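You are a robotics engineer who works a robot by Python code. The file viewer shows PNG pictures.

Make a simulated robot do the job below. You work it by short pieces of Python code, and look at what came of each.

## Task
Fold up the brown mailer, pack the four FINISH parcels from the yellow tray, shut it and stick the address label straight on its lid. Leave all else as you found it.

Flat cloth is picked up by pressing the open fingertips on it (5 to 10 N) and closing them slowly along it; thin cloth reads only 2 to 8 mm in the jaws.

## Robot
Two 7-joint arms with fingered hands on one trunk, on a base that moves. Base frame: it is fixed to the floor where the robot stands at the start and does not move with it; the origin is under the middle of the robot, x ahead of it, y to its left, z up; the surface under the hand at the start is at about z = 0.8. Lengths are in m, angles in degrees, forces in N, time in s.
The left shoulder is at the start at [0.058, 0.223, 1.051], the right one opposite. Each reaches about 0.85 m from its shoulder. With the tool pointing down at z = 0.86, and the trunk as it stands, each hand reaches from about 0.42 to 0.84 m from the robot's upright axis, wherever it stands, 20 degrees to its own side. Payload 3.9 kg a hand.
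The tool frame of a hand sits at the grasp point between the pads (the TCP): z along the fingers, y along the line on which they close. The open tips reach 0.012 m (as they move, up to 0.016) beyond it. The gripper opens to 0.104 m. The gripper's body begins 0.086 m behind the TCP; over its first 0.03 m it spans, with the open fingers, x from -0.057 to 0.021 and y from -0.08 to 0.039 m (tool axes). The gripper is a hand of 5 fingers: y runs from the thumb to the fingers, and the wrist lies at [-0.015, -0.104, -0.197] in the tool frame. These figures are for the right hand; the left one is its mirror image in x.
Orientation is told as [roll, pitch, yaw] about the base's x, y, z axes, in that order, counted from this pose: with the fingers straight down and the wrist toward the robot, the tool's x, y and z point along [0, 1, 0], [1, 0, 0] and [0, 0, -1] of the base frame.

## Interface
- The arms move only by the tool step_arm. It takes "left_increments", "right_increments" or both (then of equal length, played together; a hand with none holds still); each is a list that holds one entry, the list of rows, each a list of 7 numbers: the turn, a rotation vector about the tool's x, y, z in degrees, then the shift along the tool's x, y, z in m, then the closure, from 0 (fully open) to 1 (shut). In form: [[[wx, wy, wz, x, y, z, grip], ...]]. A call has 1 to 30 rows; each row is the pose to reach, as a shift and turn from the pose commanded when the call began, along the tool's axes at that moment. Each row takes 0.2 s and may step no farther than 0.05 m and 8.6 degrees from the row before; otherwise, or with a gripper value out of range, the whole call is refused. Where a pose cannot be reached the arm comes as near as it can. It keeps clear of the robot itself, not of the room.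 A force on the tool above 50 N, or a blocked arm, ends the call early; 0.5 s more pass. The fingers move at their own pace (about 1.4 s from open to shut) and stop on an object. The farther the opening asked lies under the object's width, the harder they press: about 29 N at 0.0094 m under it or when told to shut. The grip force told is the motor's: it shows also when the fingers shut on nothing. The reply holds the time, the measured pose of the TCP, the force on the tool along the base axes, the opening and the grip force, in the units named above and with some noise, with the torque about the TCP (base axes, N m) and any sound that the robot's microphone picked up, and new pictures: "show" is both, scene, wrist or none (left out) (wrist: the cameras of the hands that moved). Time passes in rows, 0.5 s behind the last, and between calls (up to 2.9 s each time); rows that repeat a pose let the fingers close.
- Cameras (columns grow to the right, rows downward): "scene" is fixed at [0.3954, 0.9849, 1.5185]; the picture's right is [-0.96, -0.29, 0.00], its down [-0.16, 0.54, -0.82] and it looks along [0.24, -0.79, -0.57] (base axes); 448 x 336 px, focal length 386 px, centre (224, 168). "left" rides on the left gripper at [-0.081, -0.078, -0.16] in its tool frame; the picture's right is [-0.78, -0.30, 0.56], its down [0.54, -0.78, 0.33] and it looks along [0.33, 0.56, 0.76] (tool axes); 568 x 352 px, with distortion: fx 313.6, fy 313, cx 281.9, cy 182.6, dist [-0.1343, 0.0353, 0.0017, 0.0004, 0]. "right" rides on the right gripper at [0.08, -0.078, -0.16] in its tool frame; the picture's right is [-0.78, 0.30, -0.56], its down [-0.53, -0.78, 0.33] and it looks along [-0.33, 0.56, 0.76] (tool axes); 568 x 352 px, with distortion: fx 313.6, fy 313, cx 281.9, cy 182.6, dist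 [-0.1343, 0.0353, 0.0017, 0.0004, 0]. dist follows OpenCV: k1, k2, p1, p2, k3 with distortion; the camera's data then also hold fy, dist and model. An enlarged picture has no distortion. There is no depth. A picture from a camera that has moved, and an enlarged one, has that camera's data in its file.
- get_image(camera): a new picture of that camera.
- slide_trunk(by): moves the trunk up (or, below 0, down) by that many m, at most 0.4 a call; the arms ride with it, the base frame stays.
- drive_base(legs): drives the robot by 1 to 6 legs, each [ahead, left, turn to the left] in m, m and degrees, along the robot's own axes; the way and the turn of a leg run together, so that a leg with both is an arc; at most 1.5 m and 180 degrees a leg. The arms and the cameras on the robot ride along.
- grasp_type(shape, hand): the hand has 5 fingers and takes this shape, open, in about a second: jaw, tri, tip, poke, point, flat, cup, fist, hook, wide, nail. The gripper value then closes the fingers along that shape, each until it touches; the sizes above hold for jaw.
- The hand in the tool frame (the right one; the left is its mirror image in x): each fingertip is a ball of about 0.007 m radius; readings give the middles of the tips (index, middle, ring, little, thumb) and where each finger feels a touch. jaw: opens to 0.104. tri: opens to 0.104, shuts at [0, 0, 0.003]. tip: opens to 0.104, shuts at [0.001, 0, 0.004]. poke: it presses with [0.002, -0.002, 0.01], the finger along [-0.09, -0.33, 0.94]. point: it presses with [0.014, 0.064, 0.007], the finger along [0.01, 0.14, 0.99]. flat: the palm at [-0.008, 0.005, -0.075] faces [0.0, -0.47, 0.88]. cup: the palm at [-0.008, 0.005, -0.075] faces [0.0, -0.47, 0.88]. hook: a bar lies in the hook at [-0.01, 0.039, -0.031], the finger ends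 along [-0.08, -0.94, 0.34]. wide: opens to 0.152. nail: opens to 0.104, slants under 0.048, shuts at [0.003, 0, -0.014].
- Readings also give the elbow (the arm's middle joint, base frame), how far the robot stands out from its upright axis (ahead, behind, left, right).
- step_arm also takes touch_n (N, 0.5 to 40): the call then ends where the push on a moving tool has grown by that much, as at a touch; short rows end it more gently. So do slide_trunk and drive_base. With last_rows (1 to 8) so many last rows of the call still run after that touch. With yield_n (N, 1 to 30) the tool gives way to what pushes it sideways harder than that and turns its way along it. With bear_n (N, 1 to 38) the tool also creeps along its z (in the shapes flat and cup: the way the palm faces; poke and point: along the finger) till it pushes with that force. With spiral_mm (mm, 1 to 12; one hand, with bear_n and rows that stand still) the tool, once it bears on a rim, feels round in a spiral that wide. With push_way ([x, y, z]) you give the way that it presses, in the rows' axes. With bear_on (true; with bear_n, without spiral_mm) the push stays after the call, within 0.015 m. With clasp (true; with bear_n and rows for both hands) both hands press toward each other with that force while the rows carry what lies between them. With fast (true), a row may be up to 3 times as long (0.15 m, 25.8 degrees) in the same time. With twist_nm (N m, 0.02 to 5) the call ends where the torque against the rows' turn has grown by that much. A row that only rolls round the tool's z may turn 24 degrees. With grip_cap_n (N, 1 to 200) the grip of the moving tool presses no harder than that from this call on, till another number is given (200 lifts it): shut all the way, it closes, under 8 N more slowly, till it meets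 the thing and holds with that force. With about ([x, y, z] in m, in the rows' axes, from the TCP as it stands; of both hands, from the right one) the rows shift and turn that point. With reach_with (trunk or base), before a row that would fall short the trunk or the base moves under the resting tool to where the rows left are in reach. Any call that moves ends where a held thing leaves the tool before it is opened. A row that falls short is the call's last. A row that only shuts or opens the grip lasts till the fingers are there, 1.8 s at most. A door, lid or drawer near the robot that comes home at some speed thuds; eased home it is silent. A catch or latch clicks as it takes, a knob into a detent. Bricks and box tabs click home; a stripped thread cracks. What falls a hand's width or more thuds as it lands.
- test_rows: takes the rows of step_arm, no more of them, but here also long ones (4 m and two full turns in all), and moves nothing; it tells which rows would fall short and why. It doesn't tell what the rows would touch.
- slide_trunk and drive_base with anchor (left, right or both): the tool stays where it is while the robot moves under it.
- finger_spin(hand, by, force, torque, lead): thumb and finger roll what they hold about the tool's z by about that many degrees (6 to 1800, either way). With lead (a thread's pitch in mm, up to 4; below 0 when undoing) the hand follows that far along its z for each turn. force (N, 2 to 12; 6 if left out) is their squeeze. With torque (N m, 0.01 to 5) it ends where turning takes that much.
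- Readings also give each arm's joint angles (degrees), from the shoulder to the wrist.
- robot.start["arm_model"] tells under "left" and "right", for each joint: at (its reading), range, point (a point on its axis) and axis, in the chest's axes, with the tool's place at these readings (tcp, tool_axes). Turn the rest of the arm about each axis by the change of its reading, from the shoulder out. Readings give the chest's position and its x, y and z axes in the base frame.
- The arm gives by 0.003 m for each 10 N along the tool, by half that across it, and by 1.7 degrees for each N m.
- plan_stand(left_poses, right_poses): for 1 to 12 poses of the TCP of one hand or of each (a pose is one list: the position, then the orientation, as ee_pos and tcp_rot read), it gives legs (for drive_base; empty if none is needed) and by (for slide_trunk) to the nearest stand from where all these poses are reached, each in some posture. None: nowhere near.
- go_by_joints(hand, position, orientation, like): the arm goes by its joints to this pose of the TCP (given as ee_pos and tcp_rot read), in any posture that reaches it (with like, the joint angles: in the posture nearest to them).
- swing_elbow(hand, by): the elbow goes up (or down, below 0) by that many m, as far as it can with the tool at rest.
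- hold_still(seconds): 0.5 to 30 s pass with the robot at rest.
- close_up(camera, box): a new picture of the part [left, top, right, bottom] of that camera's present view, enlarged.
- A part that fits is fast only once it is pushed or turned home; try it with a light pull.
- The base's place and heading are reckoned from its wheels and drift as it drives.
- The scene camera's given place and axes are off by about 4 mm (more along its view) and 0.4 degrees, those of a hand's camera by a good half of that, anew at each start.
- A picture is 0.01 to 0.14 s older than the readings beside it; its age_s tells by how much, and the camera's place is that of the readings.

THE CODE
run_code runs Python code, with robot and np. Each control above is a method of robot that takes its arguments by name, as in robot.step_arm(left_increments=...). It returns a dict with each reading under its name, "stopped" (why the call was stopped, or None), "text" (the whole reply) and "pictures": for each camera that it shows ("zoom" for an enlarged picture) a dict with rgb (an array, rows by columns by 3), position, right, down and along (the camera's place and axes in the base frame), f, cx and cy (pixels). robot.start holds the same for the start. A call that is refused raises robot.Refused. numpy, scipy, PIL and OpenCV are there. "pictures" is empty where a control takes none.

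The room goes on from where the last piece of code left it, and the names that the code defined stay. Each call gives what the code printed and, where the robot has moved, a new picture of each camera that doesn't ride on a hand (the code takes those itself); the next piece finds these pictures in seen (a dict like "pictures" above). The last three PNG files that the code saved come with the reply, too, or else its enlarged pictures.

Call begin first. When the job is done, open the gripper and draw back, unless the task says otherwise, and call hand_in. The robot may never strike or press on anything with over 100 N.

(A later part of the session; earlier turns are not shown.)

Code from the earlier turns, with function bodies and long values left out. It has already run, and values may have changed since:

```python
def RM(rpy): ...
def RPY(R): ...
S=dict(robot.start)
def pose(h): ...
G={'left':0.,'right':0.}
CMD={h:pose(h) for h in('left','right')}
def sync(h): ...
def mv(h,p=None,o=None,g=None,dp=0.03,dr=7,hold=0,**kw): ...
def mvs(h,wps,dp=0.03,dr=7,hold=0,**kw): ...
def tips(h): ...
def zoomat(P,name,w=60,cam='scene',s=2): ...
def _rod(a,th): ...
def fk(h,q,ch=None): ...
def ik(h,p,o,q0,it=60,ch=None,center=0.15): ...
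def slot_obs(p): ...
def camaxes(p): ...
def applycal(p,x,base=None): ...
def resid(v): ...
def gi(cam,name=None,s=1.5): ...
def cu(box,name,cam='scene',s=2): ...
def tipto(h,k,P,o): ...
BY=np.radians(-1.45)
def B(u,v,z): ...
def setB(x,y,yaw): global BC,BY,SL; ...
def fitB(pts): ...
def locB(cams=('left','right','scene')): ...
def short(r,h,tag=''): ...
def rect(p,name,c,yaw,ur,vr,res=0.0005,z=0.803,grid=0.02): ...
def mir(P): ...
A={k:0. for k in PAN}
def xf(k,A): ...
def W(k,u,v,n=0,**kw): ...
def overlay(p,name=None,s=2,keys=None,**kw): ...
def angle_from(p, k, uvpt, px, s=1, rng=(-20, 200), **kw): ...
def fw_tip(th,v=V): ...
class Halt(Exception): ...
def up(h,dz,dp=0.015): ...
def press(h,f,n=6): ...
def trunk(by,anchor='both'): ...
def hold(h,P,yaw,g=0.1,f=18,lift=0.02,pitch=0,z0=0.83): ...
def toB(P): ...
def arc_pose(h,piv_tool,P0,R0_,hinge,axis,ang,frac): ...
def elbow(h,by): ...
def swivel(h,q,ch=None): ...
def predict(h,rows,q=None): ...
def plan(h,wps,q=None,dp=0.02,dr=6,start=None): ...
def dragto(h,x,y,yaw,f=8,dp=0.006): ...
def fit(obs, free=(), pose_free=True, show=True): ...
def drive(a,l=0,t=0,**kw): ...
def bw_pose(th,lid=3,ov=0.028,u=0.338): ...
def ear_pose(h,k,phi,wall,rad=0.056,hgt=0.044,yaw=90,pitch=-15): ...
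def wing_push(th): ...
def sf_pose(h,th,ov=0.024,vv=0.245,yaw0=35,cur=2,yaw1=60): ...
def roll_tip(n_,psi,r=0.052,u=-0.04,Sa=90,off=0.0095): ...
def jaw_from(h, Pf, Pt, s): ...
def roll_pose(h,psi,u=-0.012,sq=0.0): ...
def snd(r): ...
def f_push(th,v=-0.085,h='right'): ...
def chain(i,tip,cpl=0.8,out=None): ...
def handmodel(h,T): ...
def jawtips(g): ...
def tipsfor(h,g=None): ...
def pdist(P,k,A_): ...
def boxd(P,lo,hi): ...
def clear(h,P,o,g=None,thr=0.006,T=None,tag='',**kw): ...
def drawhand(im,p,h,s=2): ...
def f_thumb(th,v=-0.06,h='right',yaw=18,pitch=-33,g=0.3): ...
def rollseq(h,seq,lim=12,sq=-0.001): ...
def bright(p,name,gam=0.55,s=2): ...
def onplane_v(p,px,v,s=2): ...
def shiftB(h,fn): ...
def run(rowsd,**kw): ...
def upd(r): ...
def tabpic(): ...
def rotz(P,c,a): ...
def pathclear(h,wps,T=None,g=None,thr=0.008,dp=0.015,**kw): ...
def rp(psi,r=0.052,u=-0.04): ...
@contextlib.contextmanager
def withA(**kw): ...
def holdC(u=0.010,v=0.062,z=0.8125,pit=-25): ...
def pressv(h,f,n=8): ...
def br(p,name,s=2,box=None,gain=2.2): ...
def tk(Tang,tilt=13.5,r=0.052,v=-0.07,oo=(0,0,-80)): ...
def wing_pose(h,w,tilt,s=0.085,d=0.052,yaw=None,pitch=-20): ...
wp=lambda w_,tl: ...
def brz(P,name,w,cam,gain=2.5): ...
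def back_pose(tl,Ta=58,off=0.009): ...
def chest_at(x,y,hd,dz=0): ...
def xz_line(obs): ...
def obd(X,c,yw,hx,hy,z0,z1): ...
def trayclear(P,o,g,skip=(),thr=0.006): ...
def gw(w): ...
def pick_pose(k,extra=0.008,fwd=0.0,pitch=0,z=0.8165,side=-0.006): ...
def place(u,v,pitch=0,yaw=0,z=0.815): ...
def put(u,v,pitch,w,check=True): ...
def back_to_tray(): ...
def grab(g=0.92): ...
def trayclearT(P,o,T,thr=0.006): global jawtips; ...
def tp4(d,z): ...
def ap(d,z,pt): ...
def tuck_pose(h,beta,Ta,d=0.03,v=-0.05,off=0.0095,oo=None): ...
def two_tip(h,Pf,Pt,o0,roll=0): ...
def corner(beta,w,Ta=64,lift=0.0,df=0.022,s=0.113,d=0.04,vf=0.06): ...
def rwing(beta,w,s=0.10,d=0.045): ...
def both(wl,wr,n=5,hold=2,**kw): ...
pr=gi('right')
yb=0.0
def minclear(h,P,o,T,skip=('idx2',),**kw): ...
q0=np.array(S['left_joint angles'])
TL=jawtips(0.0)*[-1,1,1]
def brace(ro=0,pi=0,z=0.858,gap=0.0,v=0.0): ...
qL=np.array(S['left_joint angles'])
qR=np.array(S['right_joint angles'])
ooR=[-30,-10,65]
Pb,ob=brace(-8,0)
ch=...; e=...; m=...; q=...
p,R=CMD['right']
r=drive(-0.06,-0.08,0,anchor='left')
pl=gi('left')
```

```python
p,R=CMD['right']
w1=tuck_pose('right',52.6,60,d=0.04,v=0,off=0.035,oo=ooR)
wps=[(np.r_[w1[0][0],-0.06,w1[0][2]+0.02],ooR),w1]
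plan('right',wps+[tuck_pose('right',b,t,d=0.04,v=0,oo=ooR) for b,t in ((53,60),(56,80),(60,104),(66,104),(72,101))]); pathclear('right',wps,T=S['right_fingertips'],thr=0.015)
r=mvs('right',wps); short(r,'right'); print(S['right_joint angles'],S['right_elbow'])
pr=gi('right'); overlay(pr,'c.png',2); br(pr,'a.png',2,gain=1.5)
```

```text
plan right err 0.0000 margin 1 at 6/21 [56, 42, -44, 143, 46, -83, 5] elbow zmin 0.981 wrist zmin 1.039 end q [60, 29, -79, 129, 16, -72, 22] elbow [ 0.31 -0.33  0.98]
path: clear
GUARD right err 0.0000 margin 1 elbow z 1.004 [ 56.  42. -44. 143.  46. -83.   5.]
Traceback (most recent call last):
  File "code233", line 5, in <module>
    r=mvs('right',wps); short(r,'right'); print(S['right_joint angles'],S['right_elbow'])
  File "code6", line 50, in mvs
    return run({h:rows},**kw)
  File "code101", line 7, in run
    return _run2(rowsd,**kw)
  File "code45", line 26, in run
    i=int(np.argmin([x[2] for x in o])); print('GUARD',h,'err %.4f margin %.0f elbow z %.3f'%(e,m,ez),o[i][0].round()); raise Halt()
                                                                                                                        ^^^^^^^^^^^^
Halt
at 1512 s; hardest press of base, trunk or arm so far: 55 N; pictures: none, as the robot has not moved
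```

```python
print(w1)
for wp in ([(np.r_[0.48,-0.02,1.0],[-10,-12,75]),w1],[(np.r_[0.47,0.02,0.99],[-10,-12,75]),w1]):
    plan('right',wp); pathclear('right',wp,T=S['right_fingertips'],thr=0.015)
```

```text
(array([0.43231227, 0.05030043, 0.98258612]), [-30, -10, 65])
plan right err 0.0000 margin 10 at 13/14 [69, 24, -67, 134, 32, -87, 20] elbow zmin 0.988 wrist zmin 1.135 end q [69, 24, -67, 134, 32, -87, 20] elbow [ 0.34 -0.31  1.02]
path: clear
plan right err 0.0000 margin 10 at 15/16 [70, 25, -68, 134, 32, -86, 21] elbow zmin 0.987 wrist zmin 1.133 end q [70, 25, -68, 134, 32, -86, 21] elbow [ 0.34 -0.31  1.02]
path: clear
at 1512 s; hardest press of base, trunk or arm so far: 55 N; pictures: none, as the robot has not moved
```

```python
r=mvs('right',[(np.r_[0.48,-0.02,1.0],[-10,-12,75]),w1]); short(r,'right'); print(S['right_joint angles'],S['right_elbow'])
pr=gi('right'); overlay(pr,'c.png',2); br(pr,'a.png',2,gain=1.5)
pl=gi('left'); br(pl,'b.png',2,gain=1.5)
```

```text
r [0.4302, 0.0506, 0.9824] F [-0.5, -0.2, -0.9] None  
[58.9, 20.3, -58.6, 135.3, 28.5, -92.1, 11.6] [0.3218, -0.2888, 0.9739]
at 1517 s; hardest press of base, trunk or arm so far: 55 N; pictures: scene, c.png, a.png, b.png
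```

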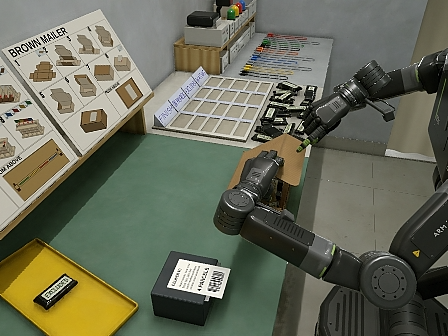

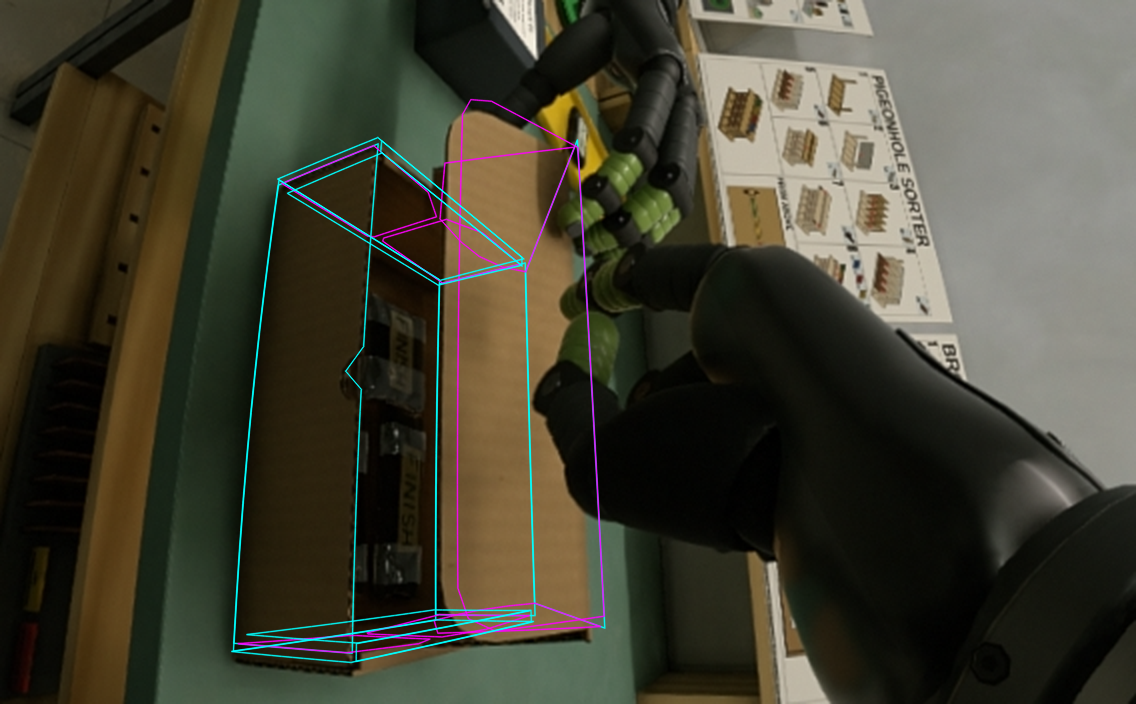

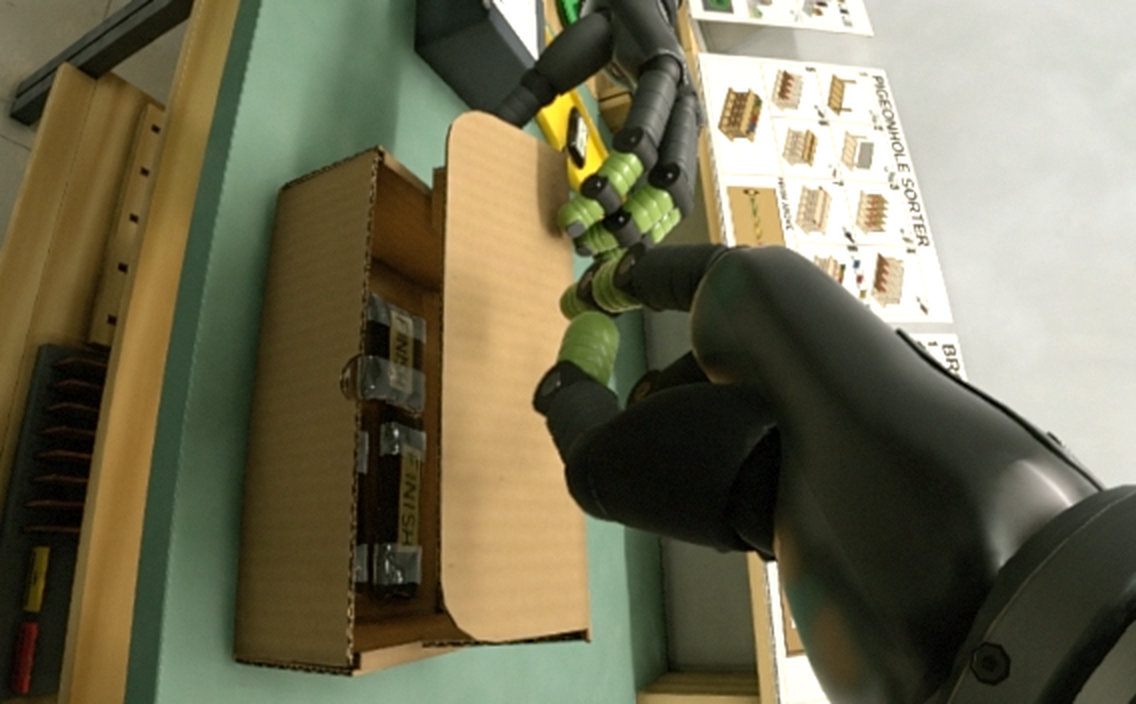

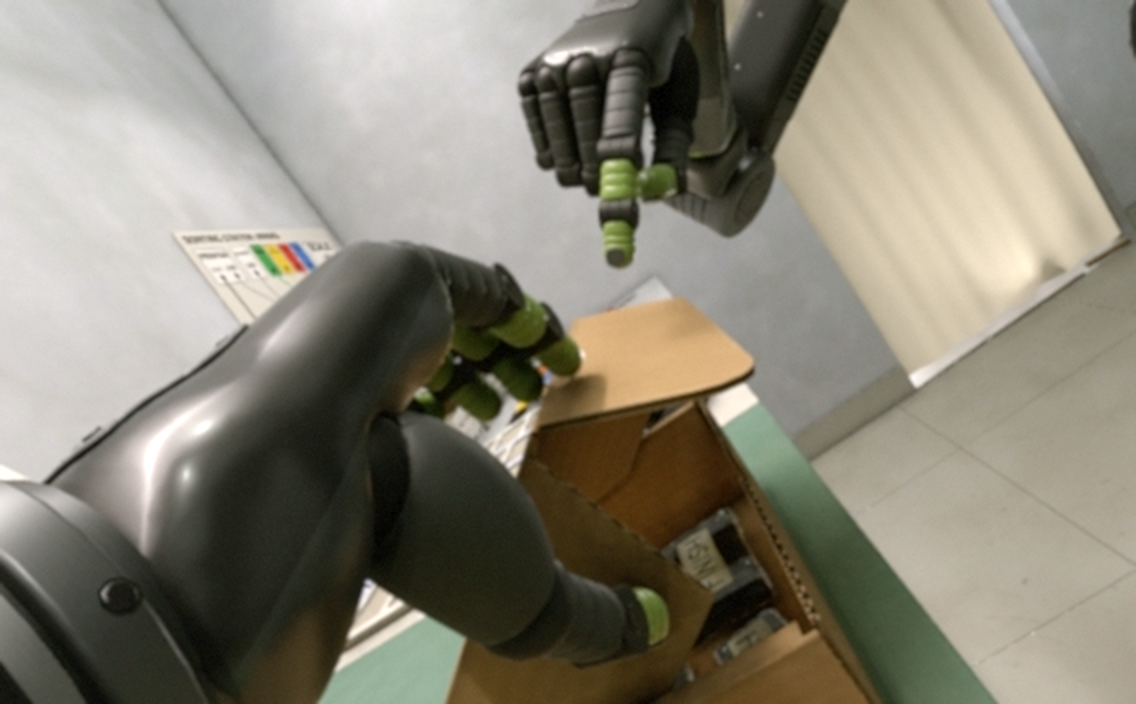

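```python
r=upd(robot.hold_still(seconds=0.6)); short(r,'left')
oR=[(pr,2,'base',(-0.080,-0.1245,-0.001),(234,660)),(pr,2,'F',(-0.152,-0.122,-0.0015),(351,672)),(pr,2,'F',(-0.152,0.122,-0.0015),(377,147)),(pr,2,'base',(-0.080,0.1245,-0.001),(280,188)),
(pr,2,'lid',(0.306,-0.1115),(590,640)),(pr,2,'wL',(0.279,0.176),(434,168)),(pr,2,'T',((0.375,-0.093),(0.375,0.093)),(441,400)),(pr,2,'T',((0.375,-0.093),(0.375,0.093)),(446,180))]
oL=[(pl,2,'F',(-0.152,-0.122,-0.0015),(703,402)),(pl,2,'F',(-0.152,0.122,-0.0015),(820,630)),(pl,2,'wL',(0.279,0.176),(713,598)),(pl,2,'T',((0.375,-0.093),(0.375,0.093)),(718,325)),(pl,2,'lid',(0.306,0.1115),(530,438))]
fit(oL,('lid','T')); fit(oR+oL,('lid','T')); fit(oR,('lid','T'))
overlay(pr,'c.png',2)
```

```text
l [0.4937, 0.2018, 0.9434] F [0.34, 0.27, 1.18] [None, [0.0072, 0.044, 0.0116], None, None, None]  
fit B [0.5396 0.1064] -0.01 {'lid': np.float64(55.9), 'T': np.float64(55.7)} res mm [1.6 1.  1.  0.  1.7]
fit B [0.5404 0.1083] 0.2 {'lid': np.float64(56.0), 'T': np.float64(56.0)} res mm [2.9 0.6 0.9 3.6 0.8 2.6 0.6 0.5 1.7 2.1 0.9 1.  2.5]
fit B [0.5417 0.1088] 0.08 {'lid': np.float64(56.0), 'T': np.float64(57.7)} res mm [1.5 1.5 0.3 2.3 1.4 3.1 0.  0. ]
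at 1517 s; hardest press of base, trunk or arm so far: 55 N; pictures: scene, c.png
```

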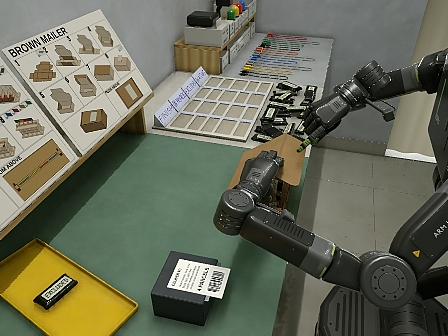

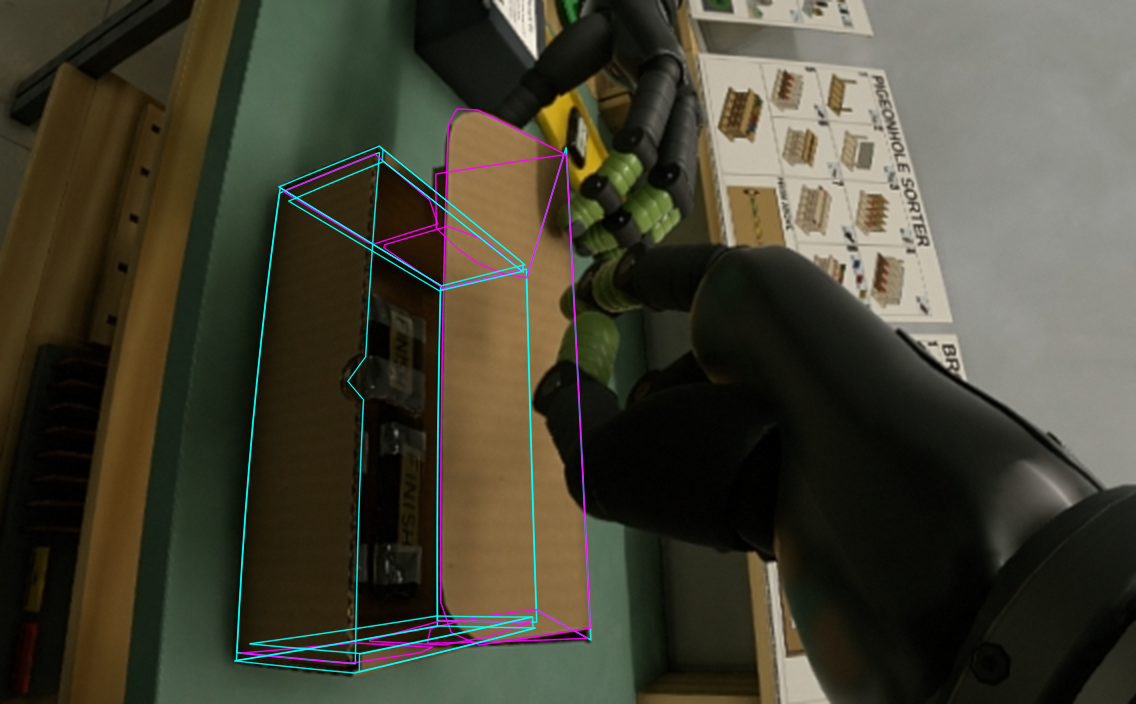

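```python
setB(0.541,0.1085,0.1); yb=0.1; A.update(lid=56,T=57)
p,R=CMD['left']
r=mv('left',p+[0,0.012,0.012],None,dp=0.005,hold=2); short(r,'left')
r=mv('left',p+[0,0.025,0.035],None,dp=0.008,hold=3); short(r,'left')
pr=gi('right'); overlay(pr,'c.png',2)
```

```text
l [0.4938, 0.2141, 0.9535] F [0.22, -0.06, -0.07] None  
 l [0.4946, 0.2279, 0.977] F [-0.1, -0.04, 0.22] None
at 1520 s; hardest press of base, trunk or arm so far: 55 N; pictures: scene, c.png
```

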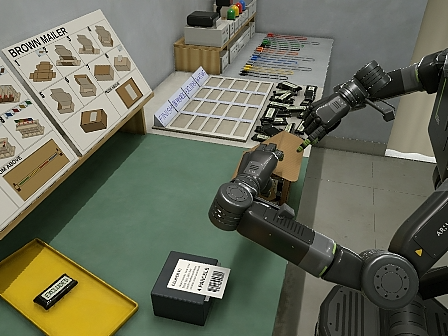

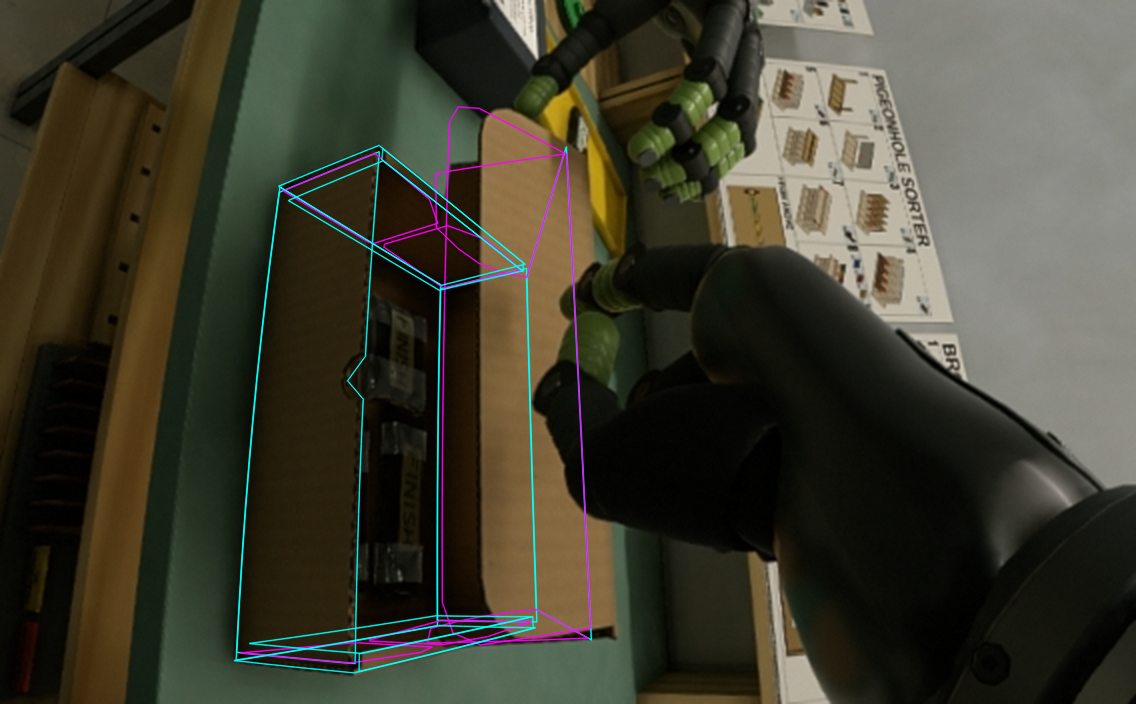

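```python
A.update(lid=52,T=57)
p,R=CMD['left']
Pb,ob=brace(-6,-3,gap=0.012)
wps=[(p+[0.02,0.02,0.03],None,0.0),(np.r_[0.60,0.19,1.0],[0,-20,-90],0.0),(Pb+[0,0,0.08],ob,0.0),(Pb,ob,0.0)]
plan('left',wps); pathclear('left',wps,T=TL,thr=0.015); clear('left',*brace(-6,-3),T=TL,thr=0.015)
print(S['chest position'],S['left_elbow'])
```

```text
plan left err 0.0000 margin 16 at 2/19 [50, 38, -18, 70, 128, -99, -70] elbow zmin 0.964 wrist zmin 1.049 end q [76, 12, -57, 34, 96, -82, -70] elbow [0.38 0.3  1.06]
path: thb2-K 9@[0.645, 0.108, 0.86], thb1-K 9@[0.645, 0.108, 0.86], thb2-lid 10@[0.645, 0.108, 0.86], thb1-lid 10@[0.645, 0.108, 0.86], idx2-K 11@[0.645, 0.108, 0.873], idx2-lid 12@[0.645, 0.108, 0.873], idx1-K 12@[0.645, 0.108, 0.86], idx1-lid 12@[0.645, 0.108, 0.86]
 thb2-K -3, thb1-K -2, thb1-lid -2, thb2-lid -2, idx2-K -1, idx2-lid -0, idx1-lid 1, idx1-K 1
[0.0272, 0.0376, 1.1465] [0.2516, 0.4584, 0.9577]
at 1520 s; hardest press of base, trunk or arm so far: 55 N; pictures: none, as the robot has not moved
```

```python
r=mvs('left',wps[:3],dp=0.02); short(r,'left')
r=mv('left',Pb,ob,0.0,dp=0.01,hold=1,touch_n=3); short(r,'left'); print(S['left_joint angles'],S['left_elbow'],np.round(tips('left'),3))
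pl=gi('left'); overlay(pl,'b.png',2); pr=gi('right'); overlay(pr,'c.png',2)
```

```text
l [0.6427, 0.1067, 0.9408] F [0.9, -0.1, -0.5] None  
 l [0.6483, 0.1082, 0.8599] F [0.3, -0.4, -0.2] None  
[74.2, 9.7, -48.0, 34.1, 87.0, -84.8, -69.8] [0.38, 0.2968, 1.048] [[0.644 0.05  0.86 ]
 [0.661 0.049 0.857]
 [0.679 0.049 0.859]
 [0.695 0.055 0.877]
 [0.646 0.167 0.855]]
at 1529 s; hardest press of base, trunk or arm so far: 55 N; pictures: scene, b.png, c.png
```

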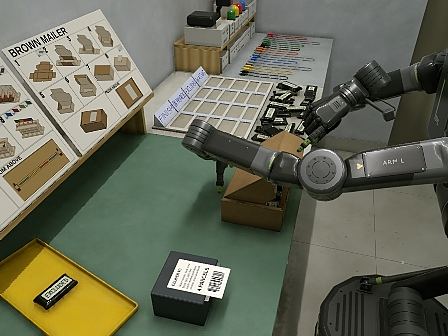

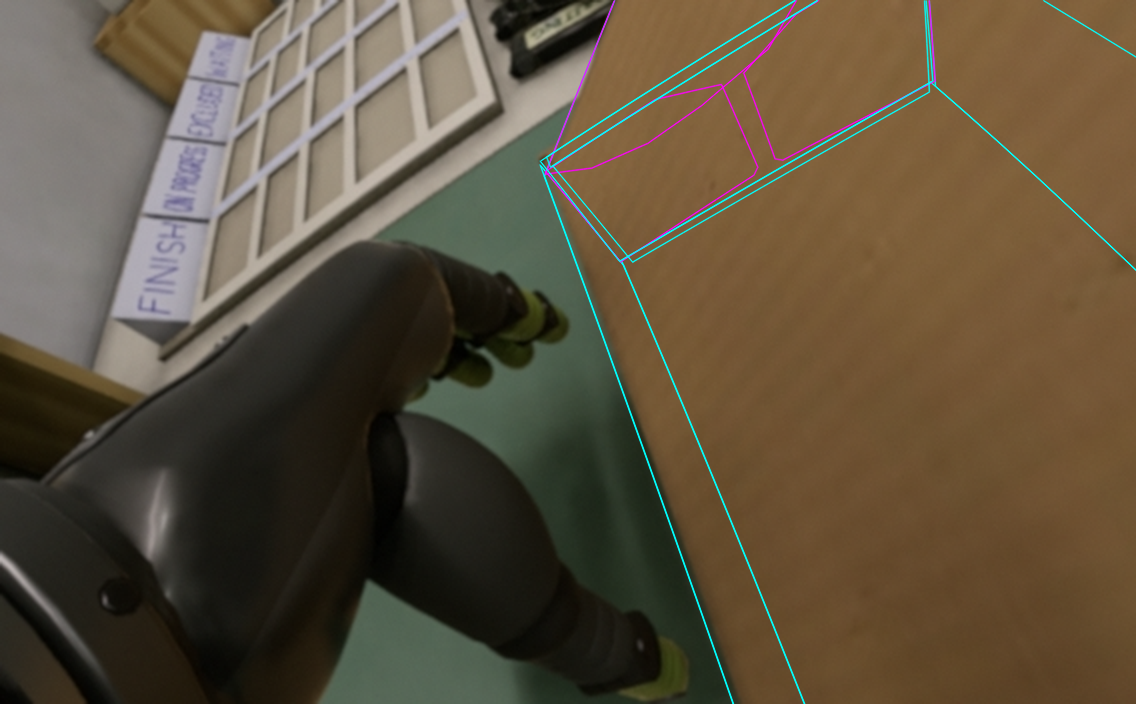

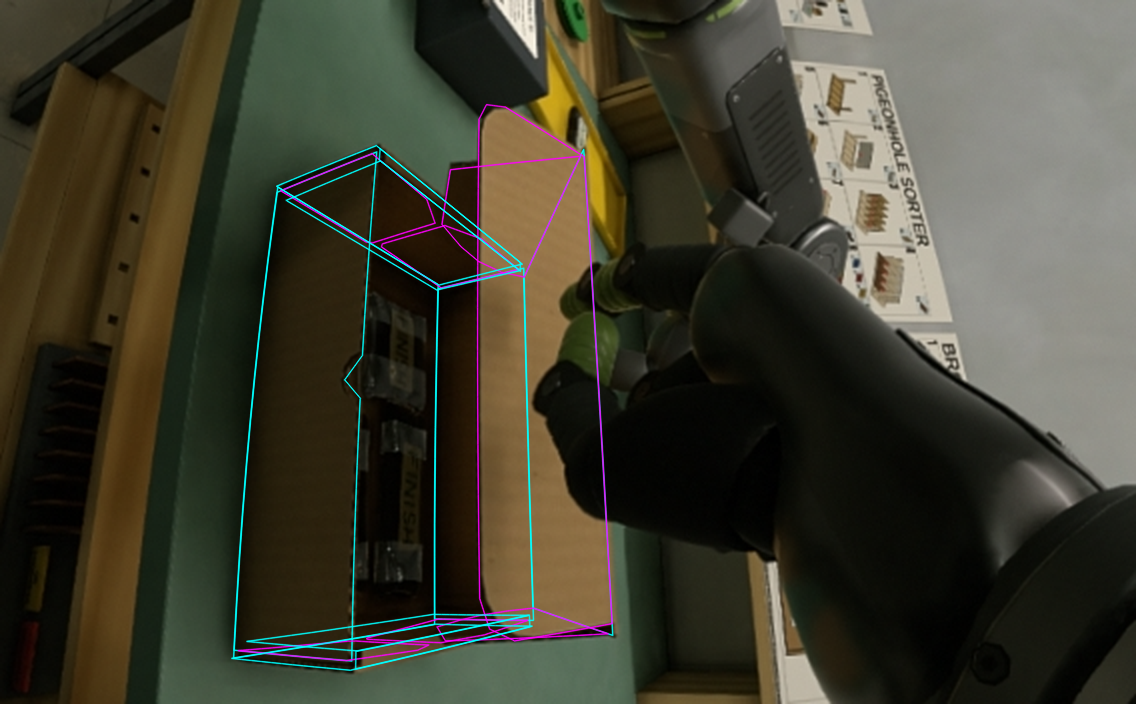

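```python
p,R=CMD['left']; print(p,pose('left')[0])
p=pose('left')[0].copy(); sync('left')
for dx in (0.009,0.011,0.013,0.015):
    r=mv('left',p+[-dx,0,0],None,dp=0.003,hold=2); short(r,'left')
    if r.get('left_touch'): break
print(np.round(tips('left'),4))
pl=gi('left'); overlay(pl,'b.png',2)
```

```text
[0.64457262 0.10837228 0.85981692] [0.6483 0.1082 0.8599]
 l [0.6382, 0.1078, 0.8593] F [0.02, -0.29, -0.34] None  
 l [0.6357, 0.1098, 0.8595] F [-0.08, 0.05, 0.34] None  
 l [0.6358, 0.1069, 0.8594] F [0.07, 0.34, -0.03] None  
 l [0.6333, 0.1069, 0.8594] F [0.19, 0.33, -0.08] None  
[[0.6294 0.0484 0.8599]
 [0.6461 0.0479 0.8563]
 [0.6637 0.0478 0.8584]
 [0.6799 0.0537 0.8763]
 [0.6305 0.1658 0.8547]]
at 1534 s; hardest press of base, trunk or arm so far: 55 N; pictures: scene, b.png
```

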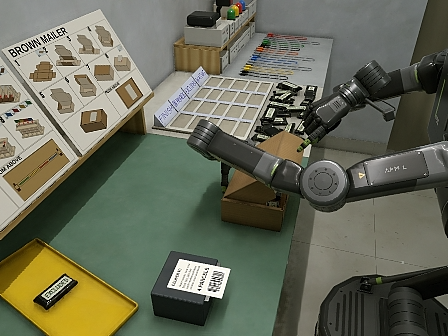

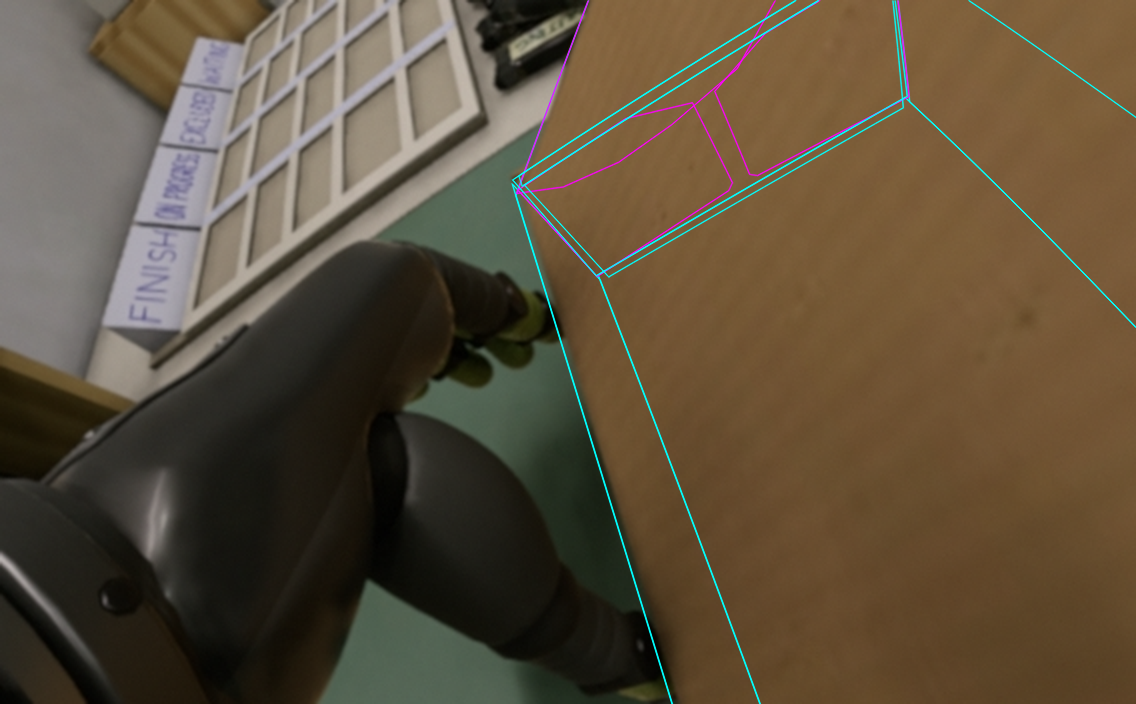

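```python
for dx in (0.0165,0.018,0.0195):
    r=mv('left',p+[-dx,0,0],None,dp=0.003,hold=2); short(r,'left')
    if r.get('left_touch'): break
print(np.round(tips('left')[[0,4]],4))
r=mv('right',*tuck_pose('right',51,57,d=0.04,v=0,off=0.013,oo=ooR),dp=0.005,hold=2); short(r,'right')
r=mv('right',*tuck_pose('right',51,59,d=0.04,v=0,off=0.009,oo=ooR),dp=0.002,hold=2); short(r,'right')
print(S['right_joint angles'],S['right_elbow'])
pr=gi('right'); overlay(pr,'c.png',2)
```

```text
l [0.6323, 0.107, 0.8596] F [0.19, 0.41, 0.09] None  
 l [0.6307, 0.1071, 0.8605] F [0.26, -0.02, 0.18] None  
 l [0.6286, 0.1071, 0.8598] F [1.07, -0.07, 0.69] [[-0.0143, 0.0532, -0.0111], None, None, None, None]  
[[0.6247 0.0486 0.8603]
 [0.6258 0.166  0.8551]]
 r [0.4459, 0.0461, 0.9682] F [-0.14, -0.58, 0.22] None  
 r [0.445, 0.0444, 0.965] F [-0.04, 0.67, 1.76] [[0.017, 0.066, 0.0053], None, None, None, None]  
[57.1, 22.3, -59.1, 132.9, 27.8, -87.8, 9.6] [0.3146, -0.2986, 0.9685]
at 1541 s; hardest press of base, trunk or arm so far: 55 N; pictures: scene, c.png
```

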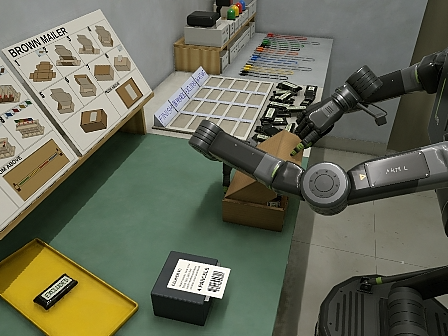

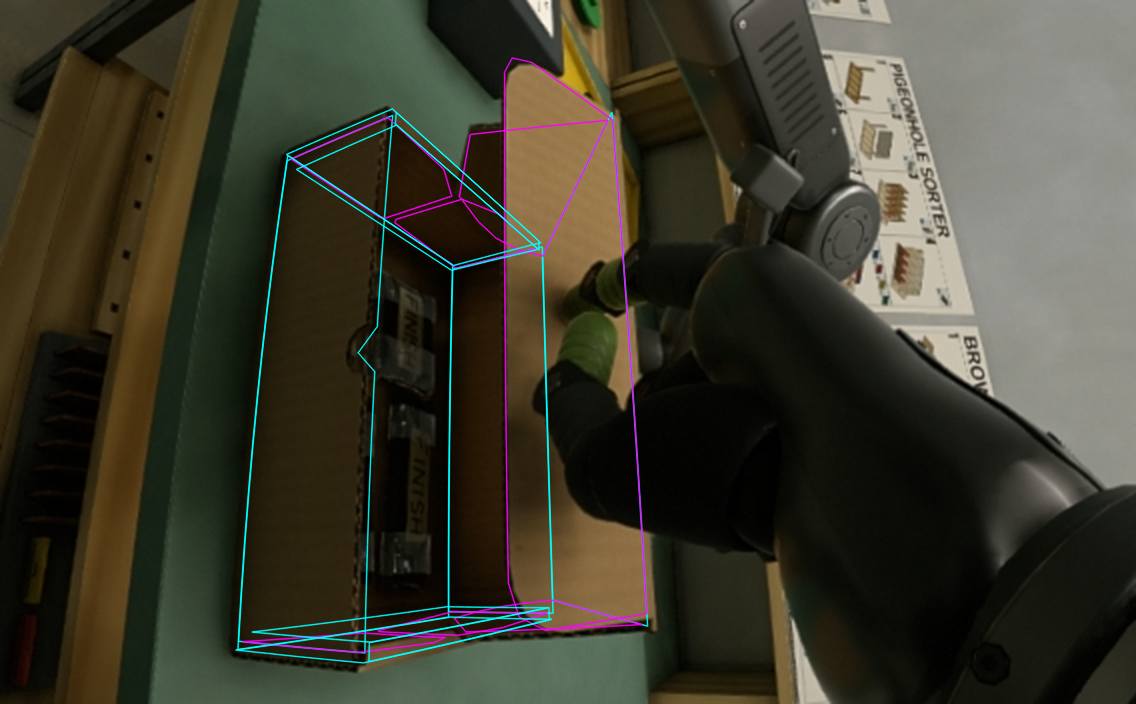

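```python
for b,t,d in ((52,70,0.039),(53,80,0.038),(54,90,0.037)):
    r=mv('right',*tuck_pose('right',b,t,d=d,v=0,off=0.009,oo=ooR),dp=0.003,hold=2); short(r,'right',(b,t)); short(r,'left')
    if r['stopped']: break
A.update(lid=b+1,T=t)
pr=gi('right'); overlay(pr,'c.png',2); z=zoomat(B(-0.06,0.1,0.90),None,110,'scene'); overlay(z,'a.png',2)
```

```text
(52, 70) r [0.4453, 0.0466, 0.9535] F [-1.29, -0.92, 1.96] [[0.0163, 0.0651, 0.0062], None, None, None, None]  
 l [0.6284, 0.1068, 0.8599] F [0.95, 0.07, -0.14] [[-0.0139, 0.0519, -0.012], None, None, None, [-0.0076, -0.0603, 0.0019]]  
(53, 80) r [0.4478, 0.0462, 0.9474] F [-2.97, -0.03, 3.16] [[0.0113, 0.0685, 0.0054], None, None, None, None]  
 l [0.6284, 0.1071, 0.8599] F [1.5, -0.4, 0.33] [[-0.0136, 0.0545, -0.0113], None, None, None, [-0.0082, -0.0531, -0.0161]]  
(54, 90) r [0.4517, 0.0468, 0.9392] F [-4.47, 0.02, 3.19] [[0.0108, 0.0681, 0.0049], None, None, None, None]  
 l [0.6287, 0.1068, 0.86] F [3.43, -0.55, 0.08] [[-0.0146, 0.0515, -0.0108], None, None, None, [-0.0071, -0.0597, 0.0012]]
at 1548 s; hardest press of base, trunk or arm so far: 55 N; pictures: scene, c.png, a.png
```

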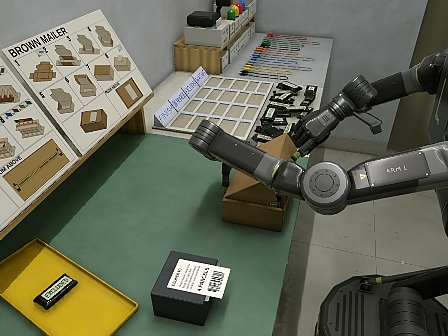

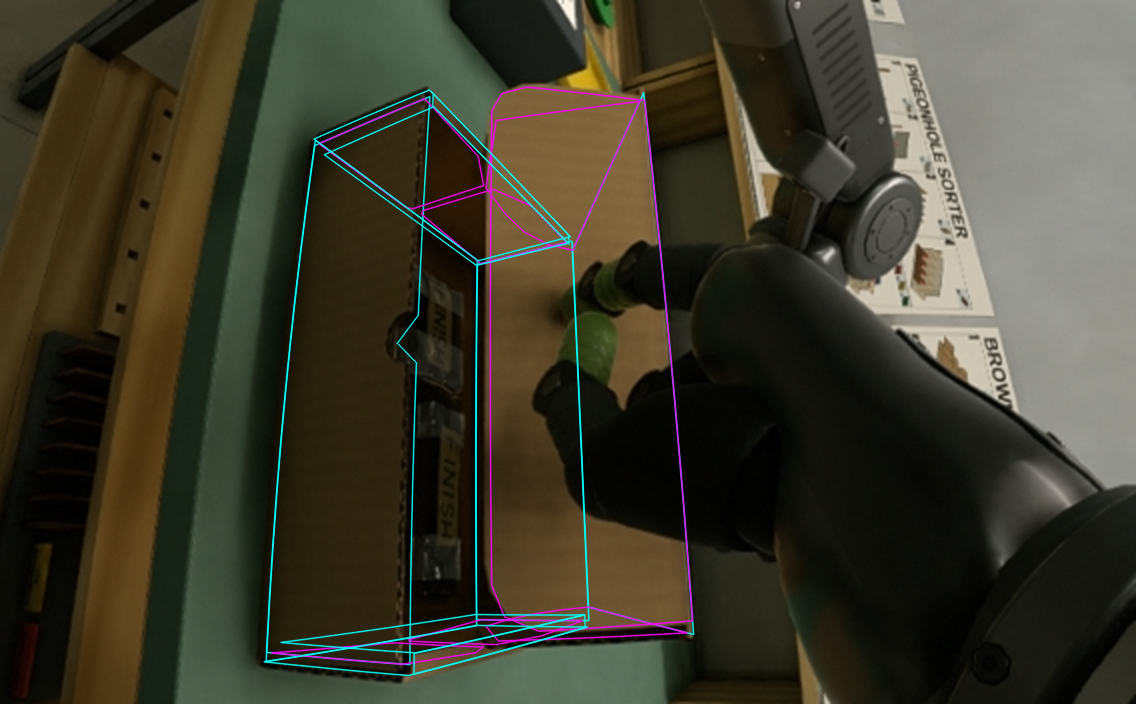

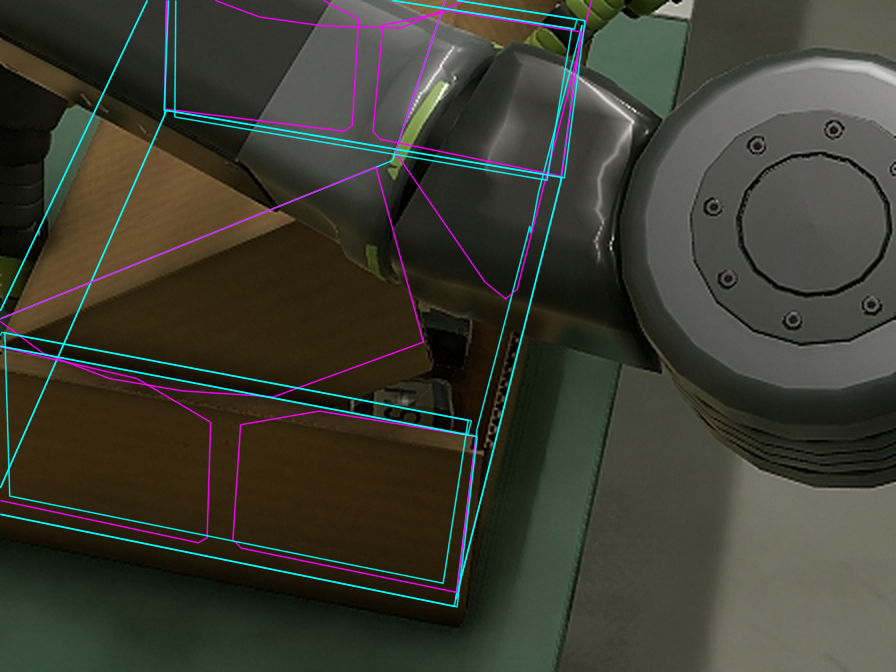

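```python
for b,t,d in ((56,98,0.036),(59,105,0.035)):
    r=mv('right',*tuck_pose('right',b,t,d=d,v=0,off=0.009,oo=ooR),dp=0.003,hold=2); short(r,'right',(b,t)); short(r,'left')
    if r['stopped']: break
A.update(lid=b+1,T=t)
pr=gi('right'); overlay(pr,'c.png',2); br(pr,'b.png',2,gain=2); z=zoomat(B(-0.06,0.1,0.90),None,90,'scene'); br(z,'a.png',2,gain=2)
```

```text
(56, 98) r [0.4528, 0.0469, 0.9311] F [-4.32, 0.27, 3.19] [[0.0103, 0.0685, 0.005], None, None, None, None]  
 l [0.6288, 0.107, 0.8601] F [3.53, 0.1, 0.22] [[-0.0126, 0.0519, -0.0114], None, None, None, [-0.0068, -0.0569, 0.0025]]  
(59, 105) r [0.4544, 0.0467, 0.9234] F [-4.94, 0.44, 3.4] [[0.0116, 0.0676, 0.0051], None, None, None, None]  
 l [0.6291, 0.1075, 0.8598] F [4.35, 0.65, -0.76] [[-0.0136, 0.0519, -0.0114], None, None, None, [-0.0071, -0.0552, 0.0021]]
at 1553 s; hardest press of base, trunk or arm so far: 55 N; pictures: scene, c.png, b.png, a.png
```

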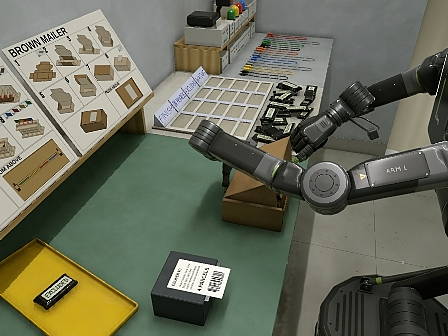

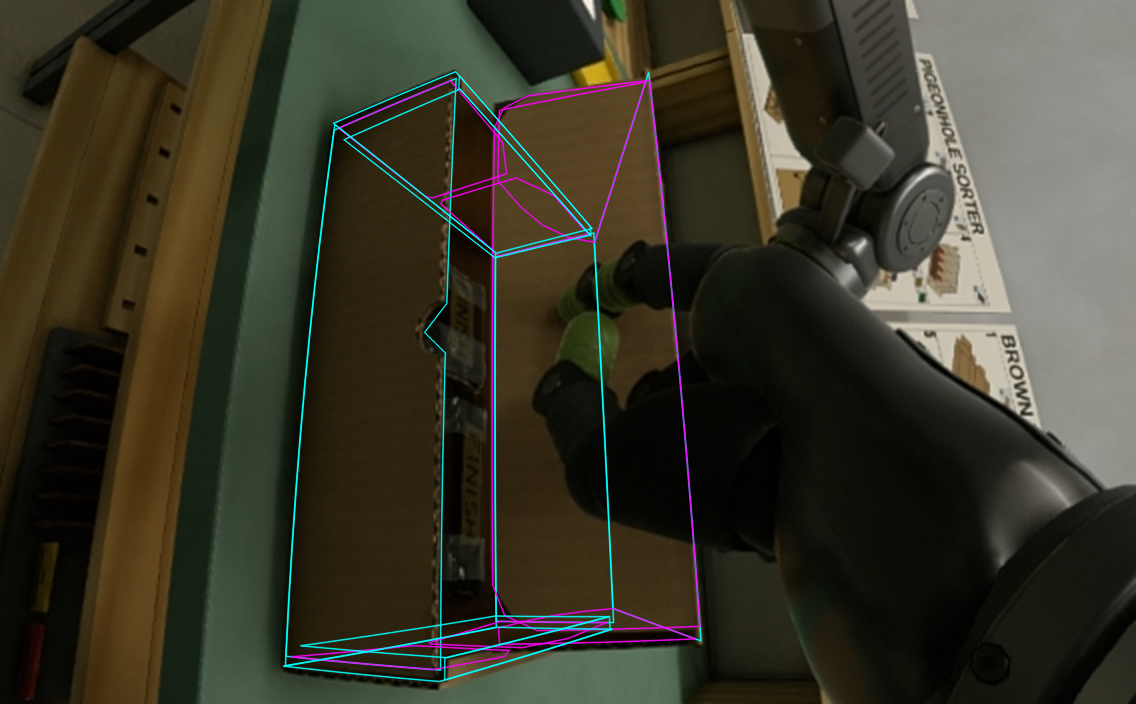

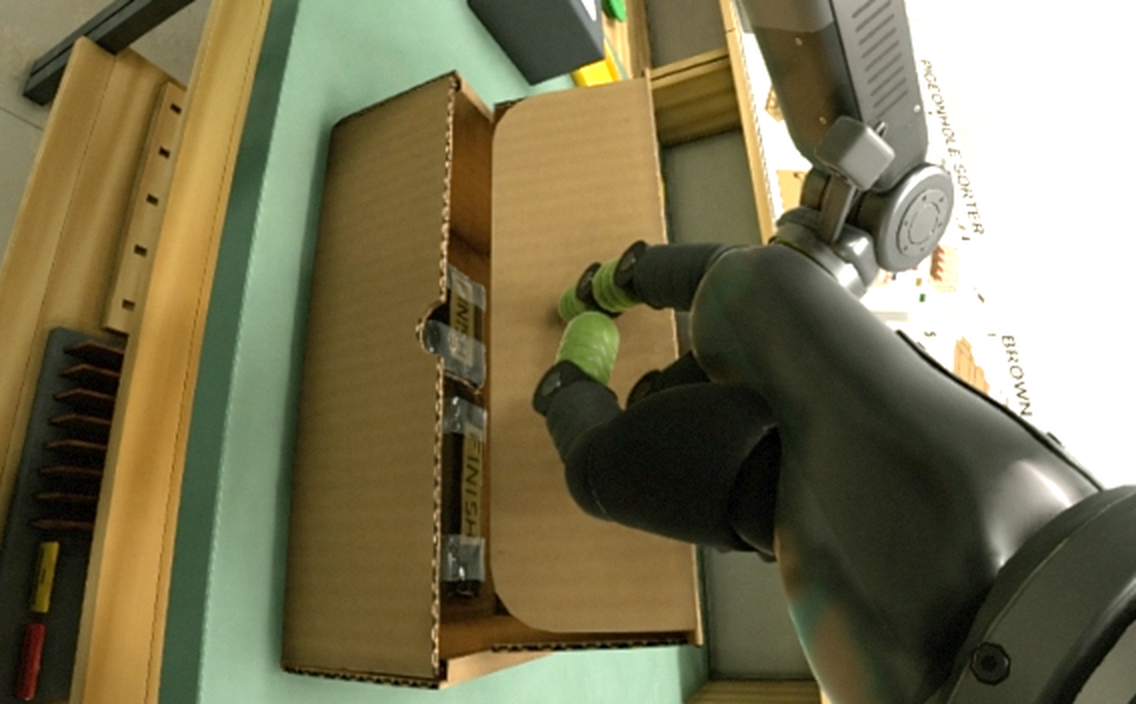

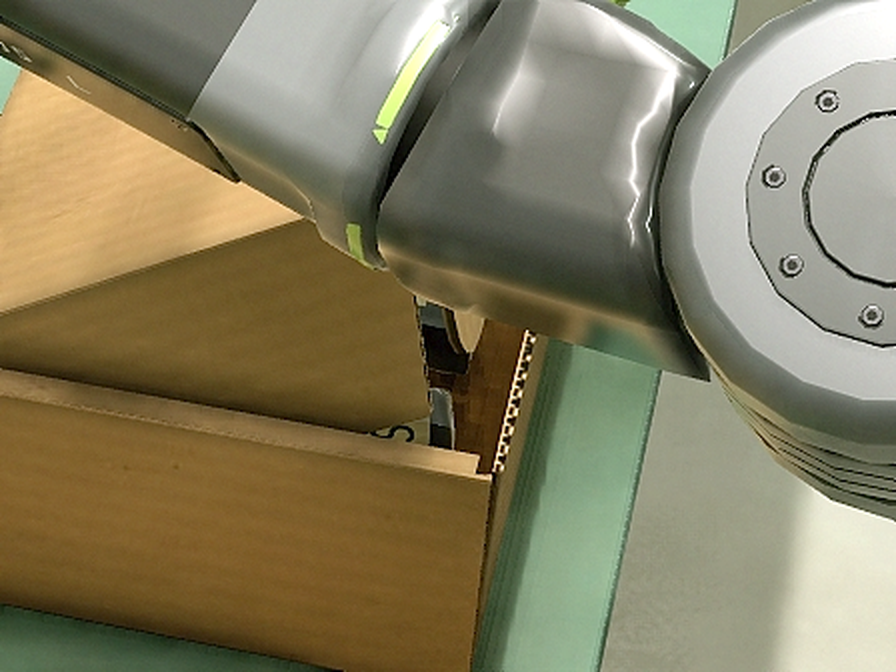

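```python
for b,t,d in ((62,104.5,0.035),(65,103.5,0.035),(68,101.5,0.035),(71,99,0.035)):
    r=mv('right',*tuck_pose('right',b,t,d=d,v=0,off=0.009,oo=ooR),dp=0.003,hold=2); short(r,'right',(b,t)); short(r,'left')
    if r['stopped'] or r['right_mean force'][2]>8: break
A.update(lid=b+1,T=t)
pr=gi('right'); overlay(pr,'c.png',2); br(pr,'b.png',2,gain=2); z=zoomat(B(-0.06,0.1,0.90),None,90,'scene'); br(z,'a.png',2,gain=2)
```

```text
(62, 104.5) r [0.4528, 0.0451, 0.915] F [-2.37, 0.37, 1.81] [[0.0103, 0.068, 0.0054], None, None, None, None]  
 l [0.629, 0.1069, 0.8599] F [3.73, -0.19, -0.18] [[-0.0141, 0.049, -0.0116], None, None, None, [-0.0078, -0.0561, 0.0019]]  
(65, 103.5) r [0.449, 0.0454, 0.906] F [-2.24, 0.53, 1.7] [[0.01, 0.0698, 0.0049], None, None, None, None]  
 l [0.6287, 0.1069, 0.8599] F [2.85, -0.09, 0.16] [[-0.0142, 0.0467, -0.0108], None, None, None, [-0.0082, -0.0556, 0.0021]]  
(68, 101.5) r [0.4463, 0.0458, 0.8981] F [-1.84, 0.16, 0.88] [[0.011, 0.0692, 0.0059], None, None, None, None]  
 l [0.6287, 0.1067, 0.8599] F [2.52, 0.04, -0.03] [[-0.014, 0.0506, -0.0103], None, None, None, [-0.008, -0.056, 0.0015]]  
(71, 99) r [0.444, 0.0463, 0.8895] F [-1.41, -0.17, 0.71] [[0.0111, 0.0693, 0.0047], None, None, None, None]  
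 l [0.6287, 0.1071, 0.8597] F [1.97, 0.27, 0.53] [[-0.0143, 0.0512, -0.0111], None, None, None, [-0.0085, -0.0559, 0.0022]]
at 1563 s; hardest press of base, trunk or arm so far: 55 N; pictures: scene, c.png, b.png, a.png
```

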